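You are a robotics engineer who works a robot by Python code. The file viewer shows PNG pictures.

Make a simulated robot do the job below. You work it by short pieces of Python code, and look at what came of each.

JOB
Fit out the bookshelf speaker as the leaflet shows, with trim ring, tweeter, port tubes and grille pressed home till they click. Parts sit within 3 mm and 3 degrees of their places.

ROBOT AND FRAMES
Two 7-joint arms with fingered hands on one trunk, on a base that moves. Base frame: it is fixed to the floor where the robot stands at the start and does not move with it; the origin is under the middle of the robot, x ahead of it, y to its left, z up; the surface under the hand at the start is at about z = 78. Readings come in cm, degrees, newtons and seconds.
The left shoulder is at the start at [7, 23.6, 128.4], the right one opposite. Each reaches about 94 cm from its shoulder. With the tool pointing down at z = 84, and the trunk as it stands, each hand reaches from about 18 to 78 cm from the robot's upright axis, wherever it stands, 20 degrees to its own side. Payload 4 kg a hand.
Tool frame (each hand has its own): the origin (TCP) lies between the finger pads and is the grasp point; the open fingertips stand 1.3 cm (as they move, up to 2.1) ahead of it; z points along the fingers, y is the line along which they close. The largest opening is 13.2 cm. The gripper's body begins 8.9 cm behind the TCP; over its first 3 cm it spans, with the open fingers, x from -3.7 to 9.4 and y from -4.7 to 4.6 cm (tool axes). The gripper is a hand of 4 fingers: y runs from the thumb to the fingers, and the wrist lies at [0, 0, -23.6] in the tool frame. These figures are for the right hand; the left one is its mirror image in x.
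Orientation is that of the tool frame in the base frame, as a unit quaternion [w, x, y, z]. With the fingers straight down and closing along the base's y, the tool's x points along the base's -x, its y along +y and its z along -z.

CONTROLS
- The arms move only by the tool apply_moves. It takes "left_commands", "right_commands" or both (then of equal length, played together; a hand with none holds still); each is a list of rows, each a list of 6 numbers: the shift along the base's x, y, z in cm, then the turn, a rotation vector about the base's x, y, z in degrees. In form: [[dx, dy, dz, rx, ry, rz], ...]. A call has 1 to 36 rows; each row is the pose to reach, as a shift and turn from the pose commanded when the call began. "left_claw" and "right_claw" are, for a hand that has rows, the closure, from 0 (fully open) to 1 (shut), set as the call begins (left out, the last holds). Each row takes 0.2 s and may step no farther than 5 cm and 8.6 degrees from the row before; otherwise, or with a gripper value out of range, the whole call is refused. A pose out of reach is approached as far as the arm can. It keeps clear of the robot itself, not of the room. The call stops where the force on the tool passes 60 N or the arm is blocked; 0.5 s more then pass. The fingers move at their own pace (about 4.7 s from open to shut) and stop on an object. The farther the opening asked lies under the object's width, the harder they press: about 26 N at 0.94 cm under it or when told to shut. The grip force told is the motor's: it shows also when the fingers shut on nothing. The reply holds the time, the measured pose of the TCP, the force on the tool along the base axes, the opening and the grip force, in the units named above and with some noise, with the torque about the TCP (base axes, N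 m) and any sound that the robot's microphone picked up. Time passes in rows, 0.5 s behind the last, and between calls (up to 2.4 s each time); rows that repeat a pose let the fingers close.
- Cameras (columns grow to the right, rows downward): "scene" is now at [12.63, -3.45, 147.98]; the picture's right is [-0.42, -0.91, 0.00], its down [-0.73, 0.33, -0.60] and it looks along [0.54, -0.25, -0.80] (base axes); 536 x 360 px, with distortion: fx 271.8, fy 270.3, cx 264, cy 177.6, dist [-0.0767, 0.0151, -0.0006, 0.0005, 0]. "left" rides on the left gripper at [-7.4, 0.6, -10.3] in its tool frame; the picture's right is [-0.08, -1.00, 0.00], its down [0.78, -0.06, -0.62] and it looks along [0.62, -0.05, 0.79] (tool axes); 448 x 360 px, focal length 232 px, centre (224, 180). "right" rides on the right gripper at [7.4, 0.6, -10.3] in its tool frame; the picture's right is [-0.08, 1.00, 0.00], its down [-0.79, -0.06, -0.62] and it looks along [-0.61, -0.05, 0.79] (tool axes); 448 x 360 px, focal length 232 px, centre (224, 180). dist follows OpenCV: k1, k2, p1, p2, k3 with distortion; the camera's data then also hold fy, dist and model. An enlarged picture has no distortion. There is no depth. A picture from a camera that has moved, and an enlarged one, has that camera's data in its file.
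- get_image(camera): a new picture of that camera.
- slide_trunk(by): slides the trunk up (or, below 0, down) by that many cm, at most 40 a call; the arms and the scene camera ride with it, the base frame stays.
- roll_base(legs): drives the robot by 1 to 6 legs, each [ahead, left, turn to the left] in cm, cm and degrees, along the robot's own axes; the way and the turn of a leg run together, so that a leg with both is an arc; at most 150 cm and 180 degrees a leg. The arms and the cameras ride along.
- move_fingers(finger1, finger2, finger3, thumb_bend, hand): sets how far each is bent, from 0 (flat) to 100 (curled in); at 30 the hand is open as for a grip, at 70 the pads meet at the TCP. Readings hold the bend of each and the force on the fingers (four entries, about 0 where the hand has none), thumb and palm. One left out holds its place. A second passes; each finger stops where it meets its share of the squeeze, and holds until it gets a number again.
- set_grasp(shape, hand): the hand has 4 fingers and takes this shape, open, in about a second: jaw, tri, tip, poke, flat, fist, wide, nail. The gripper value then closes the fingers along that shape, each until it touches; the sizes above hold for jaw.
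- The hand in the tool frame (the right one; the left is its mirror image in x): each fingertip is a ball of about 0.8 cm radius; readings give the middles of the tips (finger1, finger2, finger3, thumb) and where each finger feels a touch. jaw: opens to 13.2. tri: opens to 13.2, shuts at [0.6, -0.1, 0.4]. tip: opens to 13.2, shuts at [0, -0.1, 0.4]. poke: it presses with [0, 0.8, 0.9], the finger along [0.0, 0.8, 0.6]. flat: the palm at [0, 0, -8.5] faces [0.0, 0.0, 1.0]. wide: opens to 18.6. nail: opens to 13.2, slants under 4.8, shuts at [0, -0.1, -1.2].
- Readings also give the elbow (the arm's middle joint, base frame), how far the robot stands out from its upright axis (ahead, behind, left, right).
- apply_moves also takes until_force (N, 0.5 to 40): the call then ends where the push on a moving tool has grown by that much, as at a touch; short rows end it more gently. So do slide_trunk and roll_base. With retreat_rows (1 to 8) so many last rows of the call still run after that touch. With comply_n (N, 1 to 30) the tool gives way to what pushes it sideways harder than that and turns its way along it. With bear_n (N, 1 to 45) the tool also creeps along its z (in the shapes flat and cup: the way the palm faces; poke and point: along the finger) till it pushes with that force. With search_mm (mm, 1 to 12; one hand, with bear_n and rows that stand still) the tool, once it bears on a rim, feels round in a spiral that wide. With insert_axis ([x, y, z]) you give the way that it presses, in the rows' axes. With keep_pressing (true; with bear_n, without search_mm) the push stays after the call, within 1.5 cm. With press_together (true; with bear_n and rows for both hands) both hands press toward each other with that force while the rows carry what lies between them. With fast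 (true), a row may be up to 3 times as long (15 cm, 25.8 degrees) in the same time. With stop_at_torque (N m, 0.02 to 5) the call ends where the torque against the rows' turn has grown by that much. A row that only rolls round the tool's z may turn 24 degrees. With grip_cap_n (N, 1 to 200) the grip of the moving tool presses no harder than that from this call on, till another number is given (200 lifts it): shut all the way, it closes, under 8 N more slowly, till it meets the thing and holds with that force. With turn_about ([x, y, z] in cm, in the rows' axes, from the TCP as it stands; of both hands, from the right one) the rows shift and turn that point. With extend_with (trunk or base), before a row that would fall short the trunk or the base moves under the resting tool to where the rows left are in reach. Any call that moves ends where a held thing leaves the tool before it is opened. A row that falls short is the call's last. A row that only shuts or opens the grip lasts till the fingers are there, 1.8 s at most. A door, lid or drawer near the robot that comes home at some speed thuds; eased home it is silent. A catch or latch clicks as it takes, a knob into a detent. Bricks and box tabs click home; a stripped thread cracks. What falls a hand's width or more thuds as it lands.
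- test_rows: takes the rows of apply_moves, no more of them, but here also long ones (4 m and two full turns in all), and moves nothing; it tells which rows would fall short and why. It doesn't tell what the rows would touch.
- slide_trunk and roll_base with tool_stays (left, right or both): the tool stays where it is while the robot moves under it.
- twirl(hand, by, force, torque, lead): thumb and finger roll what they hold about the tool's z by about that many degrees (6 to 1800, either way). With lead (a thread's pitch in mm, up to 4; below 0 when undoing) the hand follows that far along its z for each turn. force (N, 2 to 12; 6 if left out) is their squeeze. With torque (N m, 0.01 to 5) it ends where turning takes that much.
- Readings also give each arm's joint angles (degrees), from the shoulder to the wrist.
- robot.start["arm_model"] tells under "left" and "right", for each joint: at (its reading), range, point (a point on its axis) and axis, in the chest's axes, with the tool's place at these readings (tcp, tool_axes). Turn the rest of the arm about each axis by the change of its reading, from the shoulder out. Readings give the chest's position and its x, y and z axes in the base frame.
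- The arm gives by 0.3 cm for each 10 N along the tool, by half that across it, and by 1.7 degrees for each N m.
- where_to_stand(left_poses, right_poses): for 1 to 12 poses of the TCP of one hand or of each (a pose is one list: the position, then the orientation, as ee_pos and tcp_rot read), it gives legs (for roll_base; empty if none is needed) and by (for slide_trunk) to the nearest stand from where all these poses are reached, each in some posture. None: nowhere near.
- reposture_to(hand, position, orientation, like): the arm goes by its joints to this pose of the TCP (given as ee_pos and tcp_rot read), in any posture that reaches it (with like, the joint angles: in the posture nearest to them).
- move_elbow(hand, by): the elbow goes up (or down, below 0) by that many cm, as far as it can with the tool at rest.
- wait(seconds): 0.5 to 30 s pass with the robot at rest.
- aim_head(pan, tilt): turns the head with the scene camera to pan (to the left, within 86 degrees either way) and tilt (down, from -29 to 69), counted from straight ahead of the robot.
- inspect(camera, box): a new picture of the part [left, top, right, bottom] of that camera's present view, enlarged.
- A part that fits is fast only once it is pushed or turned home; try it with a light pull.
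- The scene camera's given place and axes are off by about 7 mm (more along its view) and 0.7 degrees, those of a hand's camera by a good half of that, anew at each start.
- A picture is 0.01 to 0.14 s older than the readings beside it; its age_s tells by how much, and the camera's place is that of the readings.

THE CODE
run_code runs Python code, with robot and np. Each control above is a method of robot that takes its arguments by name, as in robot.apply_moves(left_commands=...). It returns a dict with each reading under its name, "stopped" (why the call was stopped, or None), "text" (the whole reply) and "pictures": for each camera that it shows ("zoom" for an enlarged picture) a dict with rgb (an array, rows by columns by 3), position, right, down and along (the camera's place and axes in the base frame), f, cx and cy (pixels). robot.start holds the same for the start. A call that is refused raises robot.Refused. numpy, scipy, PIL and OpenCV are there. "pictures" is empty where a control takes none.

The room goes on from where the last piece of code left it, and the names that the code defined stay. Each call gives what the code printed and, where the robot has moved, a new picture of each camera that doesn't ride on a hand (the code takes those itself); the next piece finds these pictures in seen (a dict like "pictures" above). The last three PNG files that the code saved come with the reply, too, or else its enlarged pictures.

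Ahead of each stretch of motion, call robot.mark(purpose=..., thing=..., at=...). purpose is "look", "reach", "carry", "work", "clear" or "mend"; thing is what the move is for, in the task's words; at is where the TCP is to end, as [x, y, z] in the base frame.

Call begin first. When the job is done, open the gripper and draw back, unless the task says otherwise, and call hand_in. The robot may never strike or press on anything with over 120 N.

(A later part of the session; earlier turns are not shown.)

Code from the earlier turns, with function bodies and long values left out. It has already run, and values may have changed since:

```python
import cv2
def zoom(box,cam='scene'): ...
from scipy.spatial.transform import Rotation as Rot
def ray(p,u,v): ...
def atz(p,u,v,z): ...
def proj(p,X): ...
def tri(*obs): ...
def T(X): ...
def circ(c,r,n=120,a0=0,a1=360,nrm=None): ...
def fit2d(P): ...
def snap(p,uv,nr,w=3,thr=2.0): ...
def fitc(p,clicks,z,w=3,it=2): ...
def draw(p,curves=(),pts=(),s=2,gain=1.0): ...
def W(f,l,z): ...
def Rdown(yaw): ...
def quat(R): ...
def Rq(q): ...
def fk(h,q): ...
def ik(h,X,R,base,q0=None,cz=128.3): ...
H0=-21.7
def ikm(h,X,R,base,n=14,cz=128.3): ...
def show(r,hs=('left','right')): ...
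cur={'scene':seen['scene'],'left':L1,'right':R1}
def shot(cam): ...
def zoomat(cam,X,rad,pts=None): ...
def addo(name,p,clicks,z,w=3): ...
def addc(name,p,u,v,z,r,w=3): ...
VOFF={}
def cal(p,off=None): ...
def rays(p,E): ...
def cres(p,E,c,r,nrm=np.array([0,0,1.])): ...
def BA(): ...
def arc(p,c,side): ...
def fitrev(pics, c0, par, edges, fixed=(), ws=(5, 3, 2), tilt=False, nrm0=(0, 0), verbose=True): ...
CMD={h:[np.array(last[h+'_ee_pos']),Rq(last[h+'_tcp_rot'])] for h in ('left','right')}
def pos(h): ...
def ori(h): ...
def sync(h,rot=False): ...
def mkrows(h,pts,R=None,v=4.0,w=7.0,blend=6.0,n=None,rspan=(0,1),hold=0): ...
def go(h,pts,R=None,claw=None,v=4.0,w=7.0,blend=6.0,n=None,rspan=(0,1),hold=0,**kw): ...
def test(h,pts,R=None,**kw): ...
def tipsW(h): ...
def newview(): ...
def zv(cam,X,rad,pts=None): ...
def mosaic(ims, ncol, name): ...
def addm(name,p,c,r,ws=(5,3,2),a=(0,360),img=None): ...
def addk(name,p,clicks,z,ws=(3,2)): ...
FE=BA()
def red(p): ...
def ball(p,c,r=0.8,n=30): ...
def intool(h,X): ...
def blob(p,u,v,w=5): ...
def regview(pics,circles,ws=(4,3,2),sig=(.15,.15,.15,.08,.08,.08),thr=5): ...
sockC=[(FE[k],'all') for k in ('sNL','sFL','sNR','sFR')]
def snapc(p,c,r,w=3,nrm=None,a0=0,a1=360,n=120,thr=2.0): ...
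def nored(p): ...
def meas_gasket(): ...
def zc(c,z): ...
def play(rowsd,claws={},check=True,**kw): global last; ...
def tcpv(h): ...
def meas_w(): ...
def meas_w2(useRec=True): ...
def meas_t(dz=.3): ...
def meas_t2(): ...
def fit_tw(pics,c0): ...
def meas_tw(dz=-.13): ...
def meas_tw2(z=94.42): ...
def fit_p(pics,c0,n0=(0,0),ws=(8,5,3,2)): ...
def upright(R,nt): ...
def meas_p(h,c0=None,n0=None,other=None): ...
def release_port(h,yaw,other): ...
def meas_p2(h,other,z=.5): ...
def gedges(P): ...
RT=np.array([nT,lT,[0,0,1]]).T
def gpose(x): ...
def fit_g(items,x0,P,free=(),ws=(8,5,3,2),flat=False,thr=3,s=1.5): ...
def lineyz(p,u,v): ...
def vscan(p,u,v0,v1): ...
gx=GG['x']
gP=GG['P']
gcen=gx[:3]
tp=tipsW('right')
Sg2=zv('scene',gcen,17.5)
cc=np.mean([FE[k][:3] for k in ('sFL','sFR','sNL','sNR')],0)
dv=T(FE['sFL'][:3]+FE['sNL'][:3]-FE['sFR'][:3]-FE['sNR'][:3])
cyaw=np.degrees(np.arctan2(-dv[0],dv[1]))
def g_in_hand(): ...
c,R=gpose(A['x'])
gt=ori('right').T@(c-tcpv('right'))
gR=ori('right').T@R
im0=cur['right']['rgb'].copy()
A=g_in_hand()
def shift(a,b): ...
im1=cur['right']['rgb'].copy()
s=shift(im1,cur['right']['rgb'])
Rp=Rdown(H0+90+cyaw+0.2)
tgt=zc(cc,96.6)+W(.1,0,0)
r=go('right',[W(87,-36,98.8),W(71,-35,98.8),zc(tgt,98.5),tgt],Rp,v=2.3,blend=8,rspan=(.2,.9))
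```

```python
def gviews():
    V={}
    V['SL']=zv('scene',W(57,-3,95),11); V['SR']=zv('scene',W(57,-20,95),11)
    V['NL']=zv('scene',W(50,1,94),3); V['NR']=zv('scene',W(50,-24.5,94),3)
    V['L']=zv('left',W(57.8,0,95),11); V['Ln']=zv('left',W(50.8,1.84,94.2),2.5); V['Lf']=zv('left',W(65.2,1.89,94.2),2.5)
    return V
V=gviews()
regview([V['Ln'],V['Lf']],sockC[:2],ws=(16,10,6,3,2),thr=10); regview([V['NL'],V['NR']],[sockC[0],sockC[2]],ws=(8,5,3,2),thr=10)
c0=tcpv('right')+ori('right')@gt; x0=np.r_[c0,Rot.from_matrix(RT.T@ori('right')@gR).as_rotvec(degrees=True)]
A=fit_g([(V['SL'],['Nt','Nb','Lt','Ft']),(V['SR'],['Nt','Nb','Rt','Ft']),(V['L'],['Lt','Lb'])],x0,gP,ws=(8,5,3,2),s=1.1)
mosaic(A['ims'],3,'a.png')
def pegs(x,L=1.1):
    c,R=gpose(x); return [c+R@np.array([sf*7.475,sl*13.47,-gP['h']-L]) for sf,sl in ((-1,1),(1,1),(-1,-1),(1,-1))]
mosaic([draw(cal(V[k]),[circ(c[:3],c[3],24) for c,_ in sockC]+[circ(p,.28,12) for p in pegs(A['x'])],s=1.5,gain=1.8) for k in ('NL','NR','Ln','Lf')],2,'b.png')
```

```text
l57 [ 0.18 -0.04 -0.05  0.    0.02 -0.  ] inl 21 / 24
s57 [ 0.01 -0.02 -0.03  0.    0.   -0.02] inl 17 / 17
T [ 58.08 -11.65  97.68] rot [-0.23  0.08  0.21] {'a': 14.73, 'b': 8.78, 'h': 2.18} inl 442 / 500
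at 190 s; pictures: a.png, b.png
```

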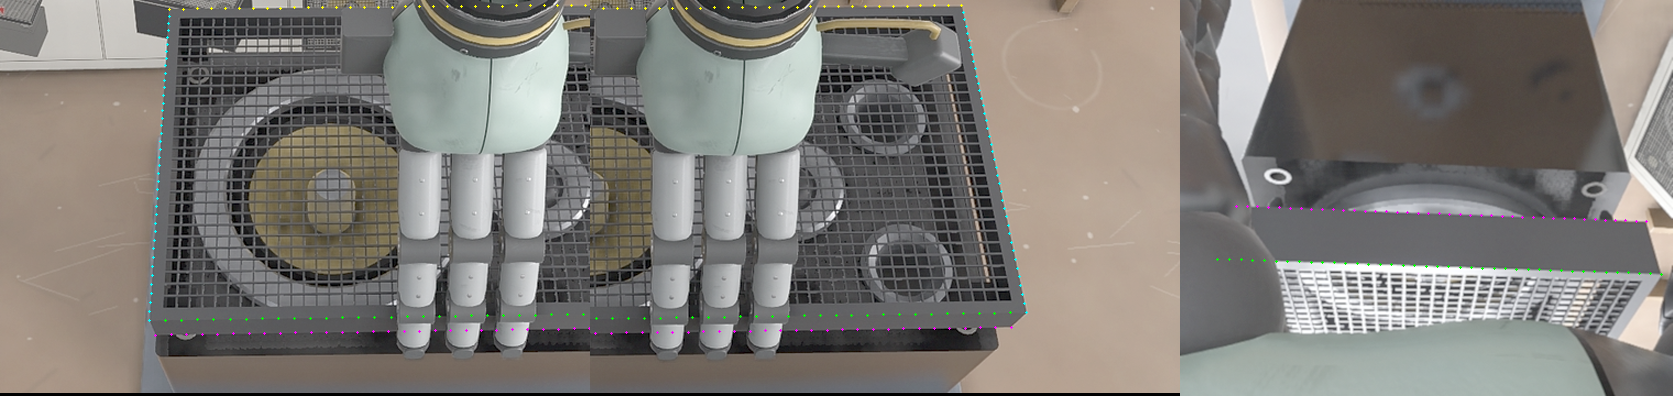

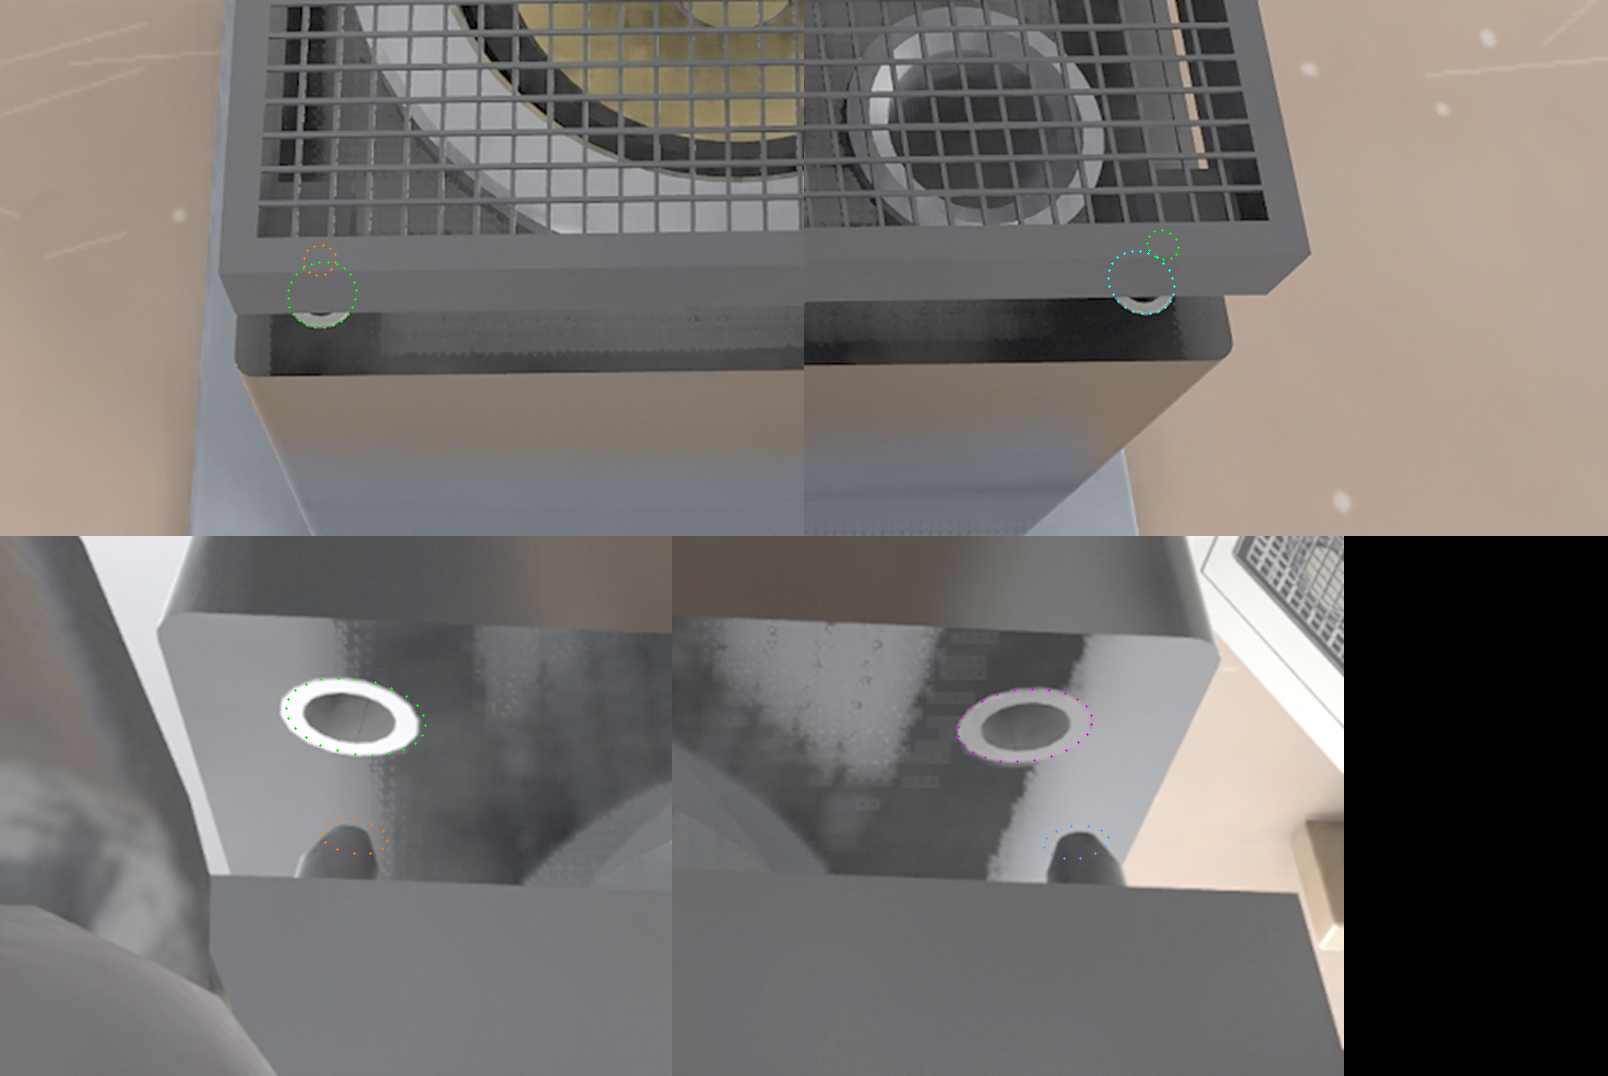

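```python
def meas_g(x0):
    V=gviews()
    regview([V['Ln'],V['Lf']],sockC[:2],ws=(16,10,6,4),thr=10)
    VOFF[V['SL']['view']]=np.array([0.01,-.02,-.03,0,0,-.02])
    A=fit_g([(V['SL'],['Nt','Nb','Lt','Ft']),(V['SR'],['Nt','Nb','Rt','Ft']),(V['L'],['Lt','Lb'])],x0,gP,ws=(6,4,3,2),s=1.1)
    print('off',T(A['x'][:3]-cc),'gap',A['x'][2]-gP['h']-cc[2])
    mosaic(A['ims'],3,'a.png')
    mosaic([draw(cal(V[k]),[circ(c[:3],c[3],24) for c,_ in sockC]+[circ(p,.2,12) for p in pegs(A['x'],1.15)],s=1.3,gain=1.8) for k in ('NL','NR','Ln','Lf')],2,'b.png'); return A
d=W(-.26,.04,-.7)
go('right',[CMD['right'][0]+d],n=3)
newview(); A=meas_g(A['x']+np.r_[d,0,0,0]); e=A['x'][:3]-cc; e[2]=0
if np.linalg.norm(e)<0.15 and abs(A['x'][5]-cyaw)<0.3:
    p0=pos('right')
    rows=[list(-0.8*e+[0,0,-z])+[0,0,0] for z in np.arange(.15,2.0,.15)]
    r=play({'right':rows},until_force=5.0)
    newview(); A=meas_g(A['x']+np.r_[-e[:2],(pos('right')-p0)[2],0,0,0])
```

```text
t 190.9 stopped: None
  right T [ 57.63 -11.59  95.82] rot [ 0.1  -0.5  90.35] F [ 0.11  0.26 -1.9 ] M [-0.    0.01  0.05] w 17.57 g 16.4 wide [10.0, 9.0, 10.0, 0.0] [4.4, 3.4, 4.3, 0.0, 12.2, 0.0]
    tips [[2.24, 9.53, -0.83], [0.02, 9.62, -0.81], [-2.27, 9.55, -0.83], [0.07, -9.66, -1.21]] q [106.5, 20.9, -110.1, 127.5, -69.4, 3.3, 13.8]
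   right_touch [[2.28, 8.66, -1.29], [-0.06, 8.65, -1.35], [-2.23, 8.69, -1.23], [-0.03, -8.85, -1.22]]
   right joints allow a turn about the tool's z of [160.0, -190.0]
l58 [ 0.2  -0.    0.05  0.    0.03  0.  ] inl 42 / 42
T [ 57.78 -11.71  97.02] rot [-0.21  0.05  0.2 ] {'a': 14.73, 'b': 8.78, 'h': 2.18} inl 409 / 475
off [-0.01 -0.11  3.8 ] gap 1.6182720137146305
t 193.8 stopped: stopped in row 12 (right hand): the force on the tool changed by as much as was asked; the commanded pose now lies on the row's line, as far along as the tool got
  right T [ 57.6  -11.56  94.24] rot [ 0.1  -0.5  90.42] F [ 0.52  0.85 -2.8 ] M [ 0.    0.08 -0.02] w 17.55 g 15.7 wide [10.0, 9.0, 10.0, 0.0] [4.5, 3.2, 4.0, 0.0, 12.3, 0.1]
    tips [[2.24, 9.53, -0.83], [-0.03, 9.45, -0.84], [-2.27, 9.55, -0.83], [0.07, -9.66, -1.21]] q [104.6, 20.3, -111.2, 126.6, -68.9, 1.2, 13.3]
   right_touch [[2.29, 8.71, -1.27], [0.0, 8.75, -1.35], [-2.36, 8.71, -1.27], [-0.06, -8.9, -1.2]]
   right joints allow a turn about the tool's z of [160.0, -190.0]
   heard snap
   stopped in row 12 (right hand) the force on the tool changed by as much as was asked; the commanded pose now lies on the row's line, as far along as the tool got
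l59 [0. 0. 0. 0. 0. 0.] inl 0 / 0
T [ 57.77 -11.58  95.54] rot [-0.21  0.07  0.2 ] {'a': 14.73, 'b': 8.78, 'h': 2.18} inl 419 / 473
off [-0.02  0.03  2.32] gap 0.1439892332978019
at 194 s; pictures: scene, a.png, b.png
```

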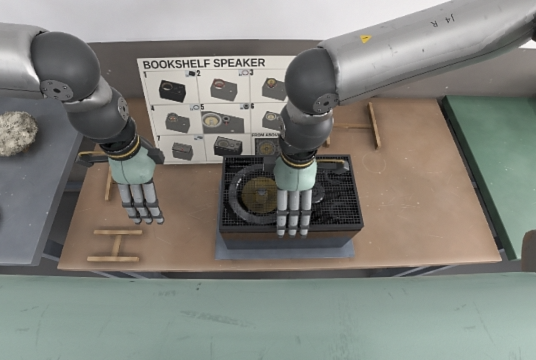

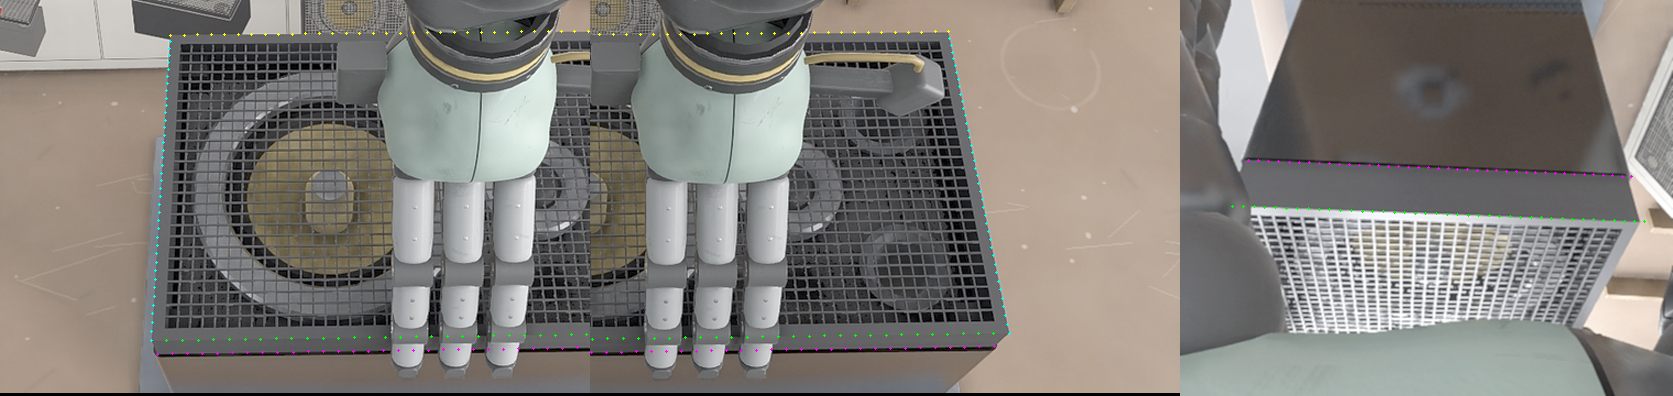

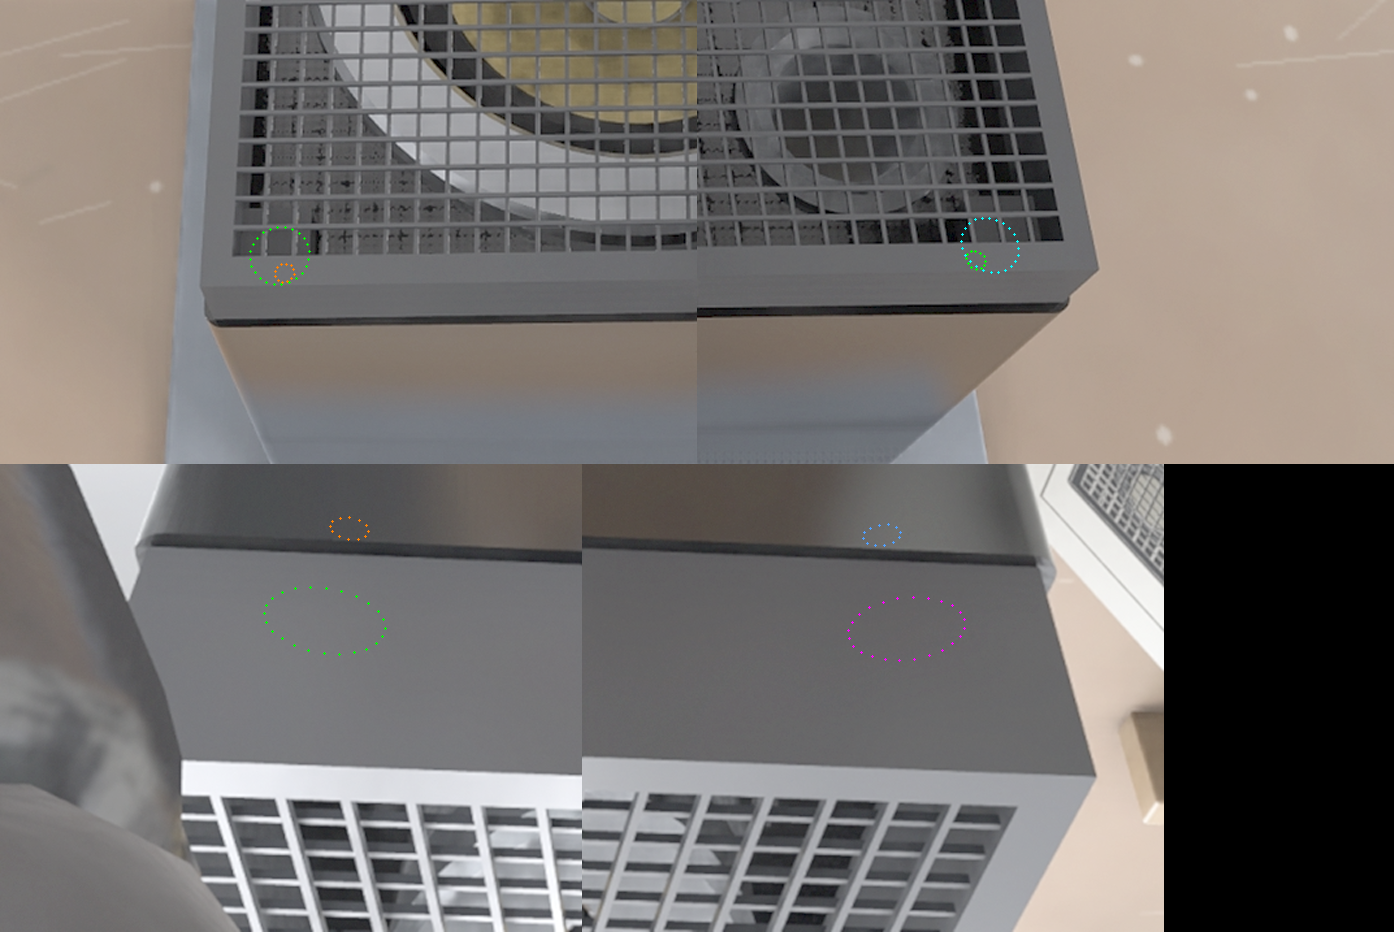

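```python
robot.mark(purpose='work',thing='grille',at=list(zc(cc,94.1)))
rows=[[0,0,-z,0,0,0] for z in np.arange(.15,1.7,.14)]
r=play({'right':rows},until_force=22.0)
newview()
def meas_g2(x0):
    V=gviews(); VOFF[V['L']['view']]=np.array([.19,-.02,0,0,.02,0]); VOFF[V['SL']['view']]=np.array([0.01,-.02,-.03,0,0,-.02])
    A=fit_g([(V['SL'],['Nt','Nb','Lt','Ft']),(V['SR'],['Nt','Nb','Rt','Ft']),(V['L'],['Lt','Lb'])],x0,gP,ws=(4,3,2),s=1.1)
    print('off',T(A['x'][:3]-cc),'gap',A['x'][2]-gP['h']-cc[2])
    mosaic([draw(cal(V[k]),s=1.3,gain=1.8) for k in ('NL','NR','Ln','Lf')],2,'b.png'); return A
A=meas_g2(A['x'])
```

```text
t 196.1 stopped: stopped in row 9 (right hand): the force on the tool changed by as much as was asked; the commanded pose now lies on the row's line, as far along as the tool got
  right T [ 57.65 -11.59  94.3 ] rot [ 0.07 -0.38 90.35] F [ 1.11 -0.09  3.9 ] M [ 0.01  0.17 -0.01] w 17.67 g 16.3 wide [10.0, 9.0, 9.0, 0.0] [5.0, 3.8, 4.1, 0.1, 13.7, 0.0]
    tips [[2.24, 9.53, -0.83], [-0.04, 9.53, -0.74], [-2.29, 9.6, -0.81], [-0.01, -9.74, -1.22]] q [104.3, 20.4, -111.1, 126.4, -68.9, 1.2, 13.0]
   right_touch [[2.22, 8.68, -1.39], [0.03, 8.73, -1.35], [-2.27, 8.73, -1.31], [0.0, -8.93, -1.35]]
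   right joints allow a turn about the tool's z of [160.0, -190.0]
   stopped in row 9 (right hand) the force on the tool changed by as much as was asked; the commanded pose now lies on the row's line, as far along as the tool got
T [ 57.77 -11.57  95.53] rot [-0.3   0.05  0.18] {'a': 14.73, 'b': 8.78, 'h': 2.18} inl 428 / 481
off [-0.02  0.03  2.31] gap 0.13296851582661873
at 196 s; pictures: scene, b.png
```

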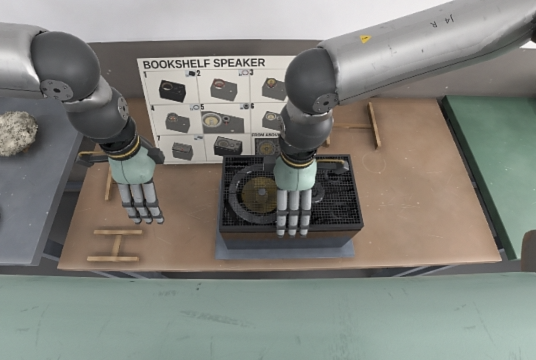

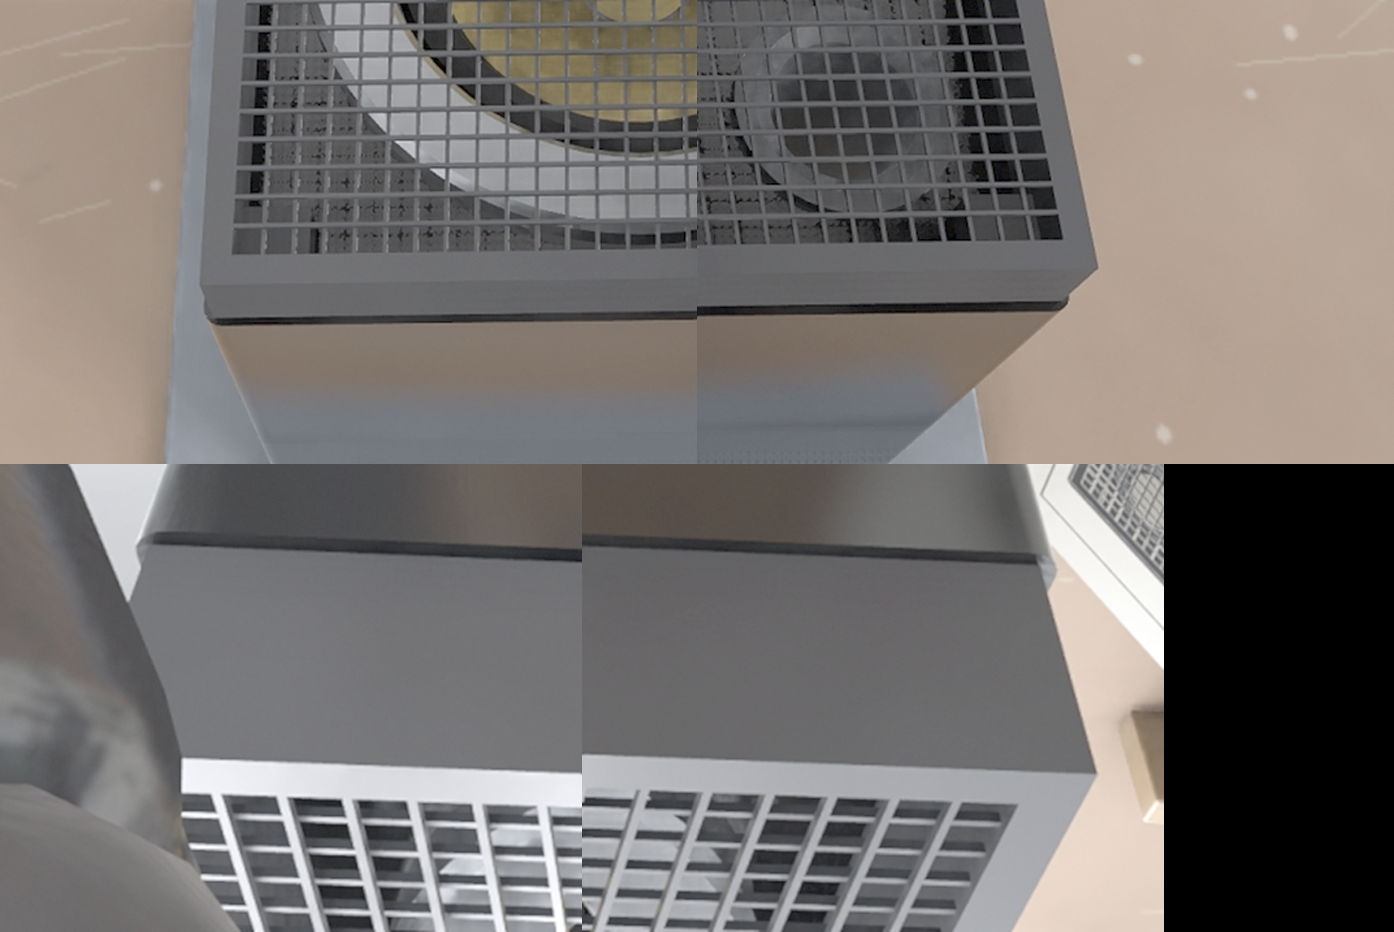

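```python
r=play({'right':[[0,0,z,0,0,0] for z in (.1,.2,.3,.33,.33,.33,.33)]})
newview(); A=meas_g2(A['x'])
```

```text
t 197.8 stopped: None
  right T [ 57.57 -11.46  94.38] rot [ 0.07 -0.38 90.35] F [ 0.56  1.84 -4.1 ] M [0.04 0.03 0.01] w 17.58 g 16.7 wide [10.0, 9.0, 9.0, 0.0] [4.9, 4.2, 4.0, 0.1, 13.8, 0.1]
    tips [[2.24, 9.53, -0.83], [0.0, 9.46, -0.82], [-2.27, 9.48, -0.82], [0.1, -9.65, -1.07]] q [104.4, 20.4, -111.0, 126.5, -69.0, 1.2, 13.2]
   left_mean force [0.27, 0.18, 0.01]
   right_mean force [0.84, 0.54, -3.34]
   right_touch [[2.39, 8.71, -1.27], [-0.04, 8.67, -1.25], [-2.28, 8.69, -1.26], [-0.1, -8.98, -1.17]]
   right joints allow a turn about the tool's z of [160.0, -190.0]
T [ 57.77 -11.57  95.53] rot [-0.31  0.05  0.18] {'a': 14.73, 'b': 8.78, 'h': 2.18} inl 411 / 469
off [-0.02  0.03  2.31] gap 0.13437503059137157
at 198 s; pictures: scene, b.png
```

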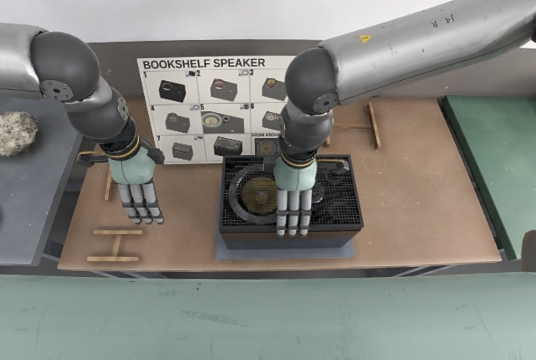

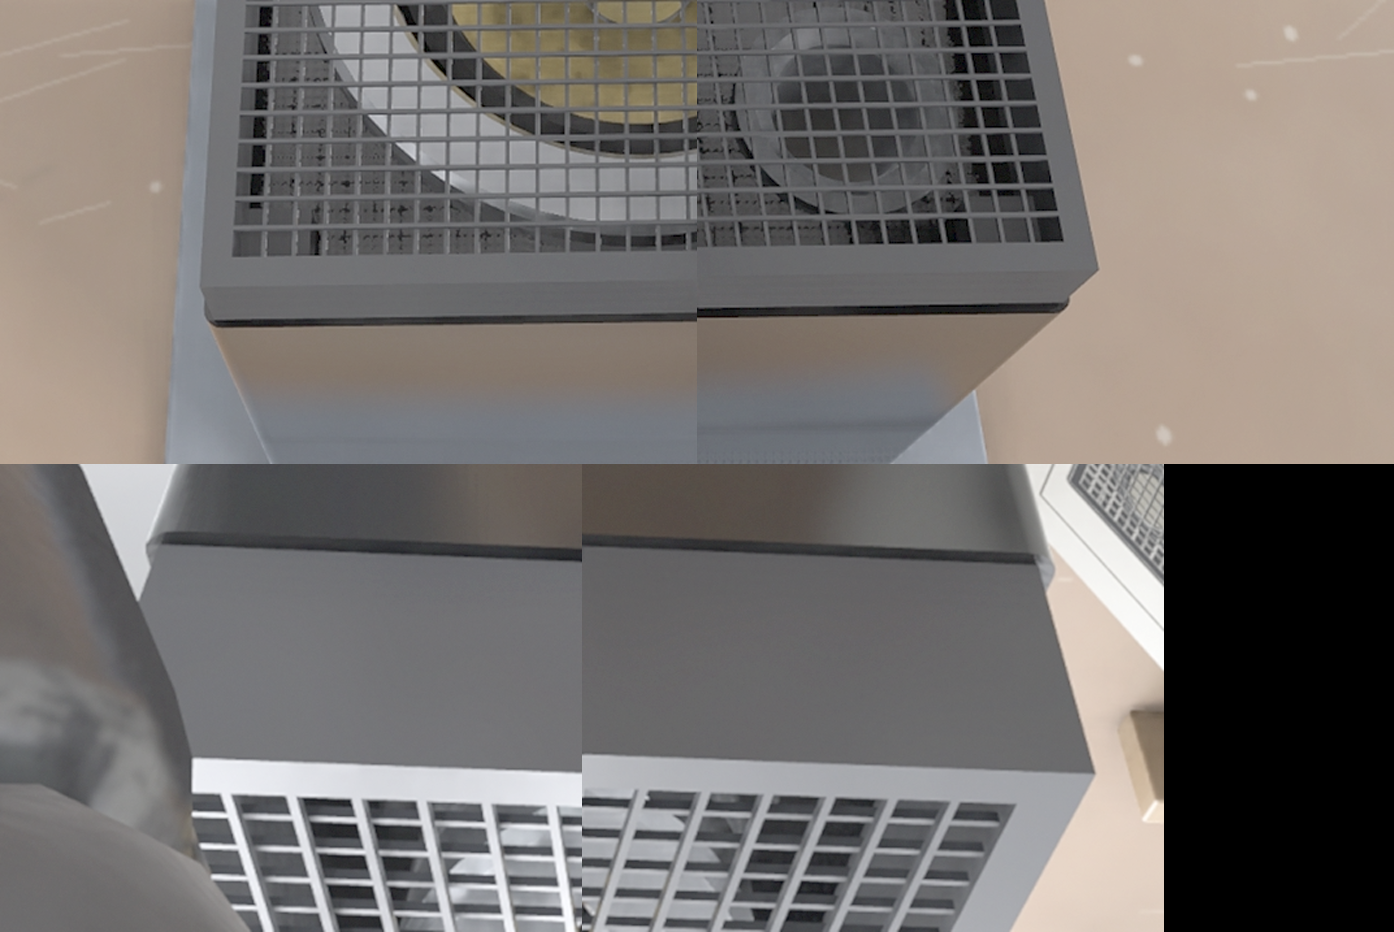

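```python
r=play({'right':[[0,0,.1,0,0,0]]*4})
newview(); z0=A['x'][2]; A=meas_g2(A['x'])
assert abs(A['x'][2]-z0)<0.04 and 'heard' not in r
robot.mark(purpose='clear',thing='grille',at=list(W(58,-40,97)))
play({'right':[[0,0,-.15,0,0,0]]*2},{'right':0.0})
go('right',[CMD['right'][0]+[0,0,4.5],W(58,-40,97.5)],blend=5)
newview()
Rn=zv('right',W(50.8,-25.1,94.2),2.5); Rf=zv('right',W(65.2,-25.06,94.2),2.5); Rr=zv('right',W(57.8,-23.2,95),11); V=gviews()
mosaic([draw(p,s=1.3,gain=1.8) for p in (Rf,Rn,Rr,V['Ln'],V['Lf'],V['L'])],3,'b.png')
Sc=zv('scene',zc(cc,94),12.5); mosaic([draw(Sc,s=2,gain=1.4)],1,'a.png')
```

```text
t 198.7 stopped: None
  right T [ 57.54 -11.46  94.41] rot [ 0.07 -0.38 90.35] F [ 2.58  0.81 -6.9 ] M [0.02 0.04 0.01] w 17.54 g 15.8 wide [10.0, 10.0, 10.0, 0.0] [4.2, 4.2, 3.6, 0.0, 14.5, 0.0]
    tips [[2.24, 9.53, -0.83], [0.0, 9.46, -0.82], [-2.27, 9.48, -0.82], [-0.01, -9.74, -1.11]] q [104.5, 20.4, -110.9, 126.6, -69.1, 1.2, 13.3]
   left_mean force [0.12, 0.01, 0.11]
   right_mean force [2.16, 0.77, -6.58]
   right_touch [[2.33, 8.75, -1.33], [-0.04, 8.71, -1.3], [-2.34, 8.7, -1.38], [-0.01, -8.95, -1.24]]
   right joints allow a turn about the tool's z of [160.0, -190.0]
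T [ 57.78 -11.57  95.53] rot [-0.42  0.14  0.15] {'a': 14.73, 'b': 8.78, 'h': 2.18} inl 408 / 474
off [-0.02  0.04  2.31] gap 0.12648330167276356
t 199.6 stopped: None
  right T [ 57.58 -11.41  94.36] rot [ 0.1  -0.5  90.51] F [ 0.2  0.3 -0.3] M [-0.01  0.03  0.02] w 18.06 g 0.0 wide [7.0, 7.0, 6.0, 0.0] [0.0, 0.1, 0.0, 0.0, 0.1, 0.1]
    tips [[2.35, 9.85, -1.06], [-0.07, 9.79, -1.03], [-2.31, 9.98, -1.0], [0.02, -9.9, -1.44]] q [104.4, 20.3, -110.9, 126.4, -69.1, 1.2, 13.2]
   right joints allow a turn about the tool's z of [160.0, -190.0]
t 202.8 stopped: None
  right T [ 57.89 -40.    97.36] rot [-0.2  -0.3  90.35] F [-0.2 -0.3 -0.6] M [ 0.01 -0.04 -0.01] w 18.56 g 0.0 wide [2.0, 2.0, 1.0, 0.0] [0.0, 0.0, 0.0, 0.0, 0.0, 0.0]
    tips [[2.28, 10.24, -1.28], [0.09, 10.18, -1.35], [-2.33, 10.19, -1.37], [-0.03, -10.19, -1.66]] q [121.4, 71.8, -125.8, 131.4, -79.3, 3.0, -33.9]
   right joints allow a turn about the tool's z of [200.0, -140.0]
at 203 s; pictures: scene, b.png, a.png
```

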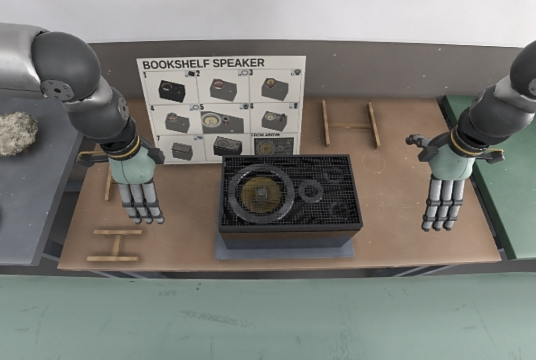

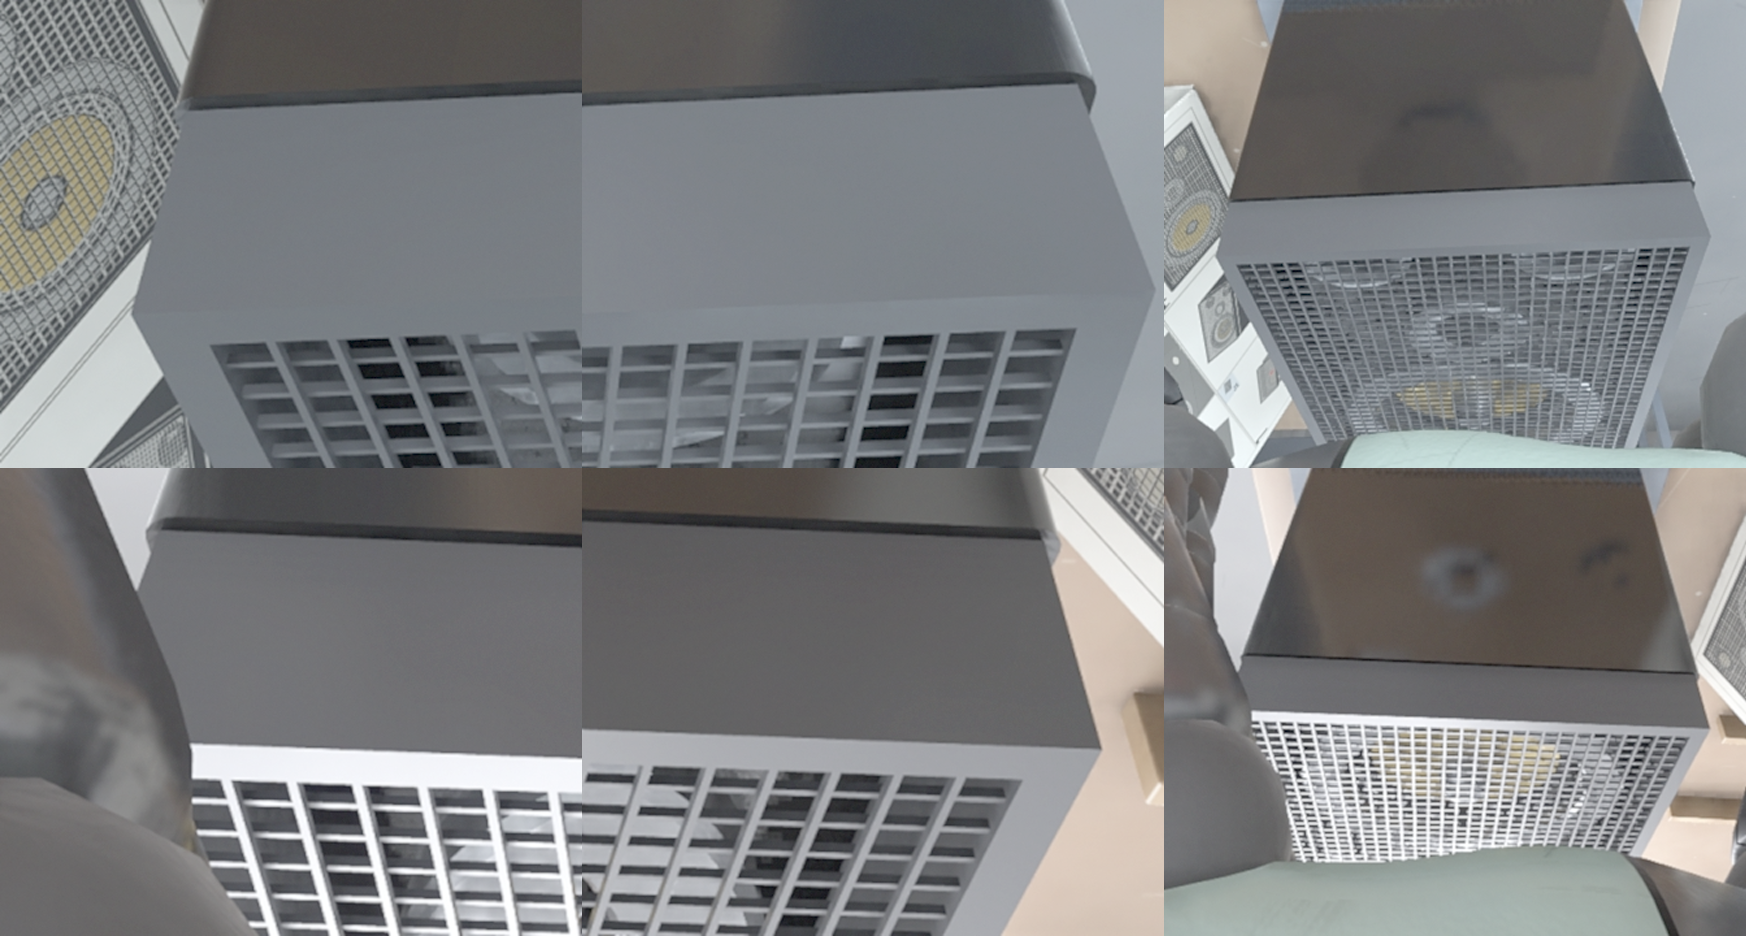

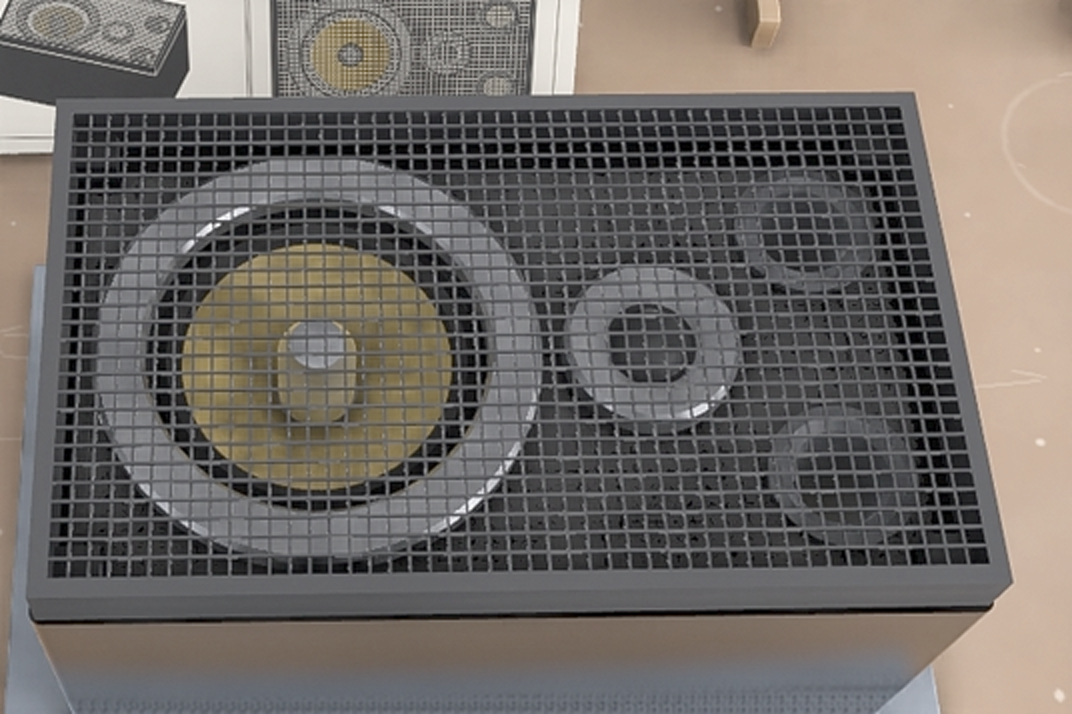

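Request:
hand_in()

```text
Handed in.
```

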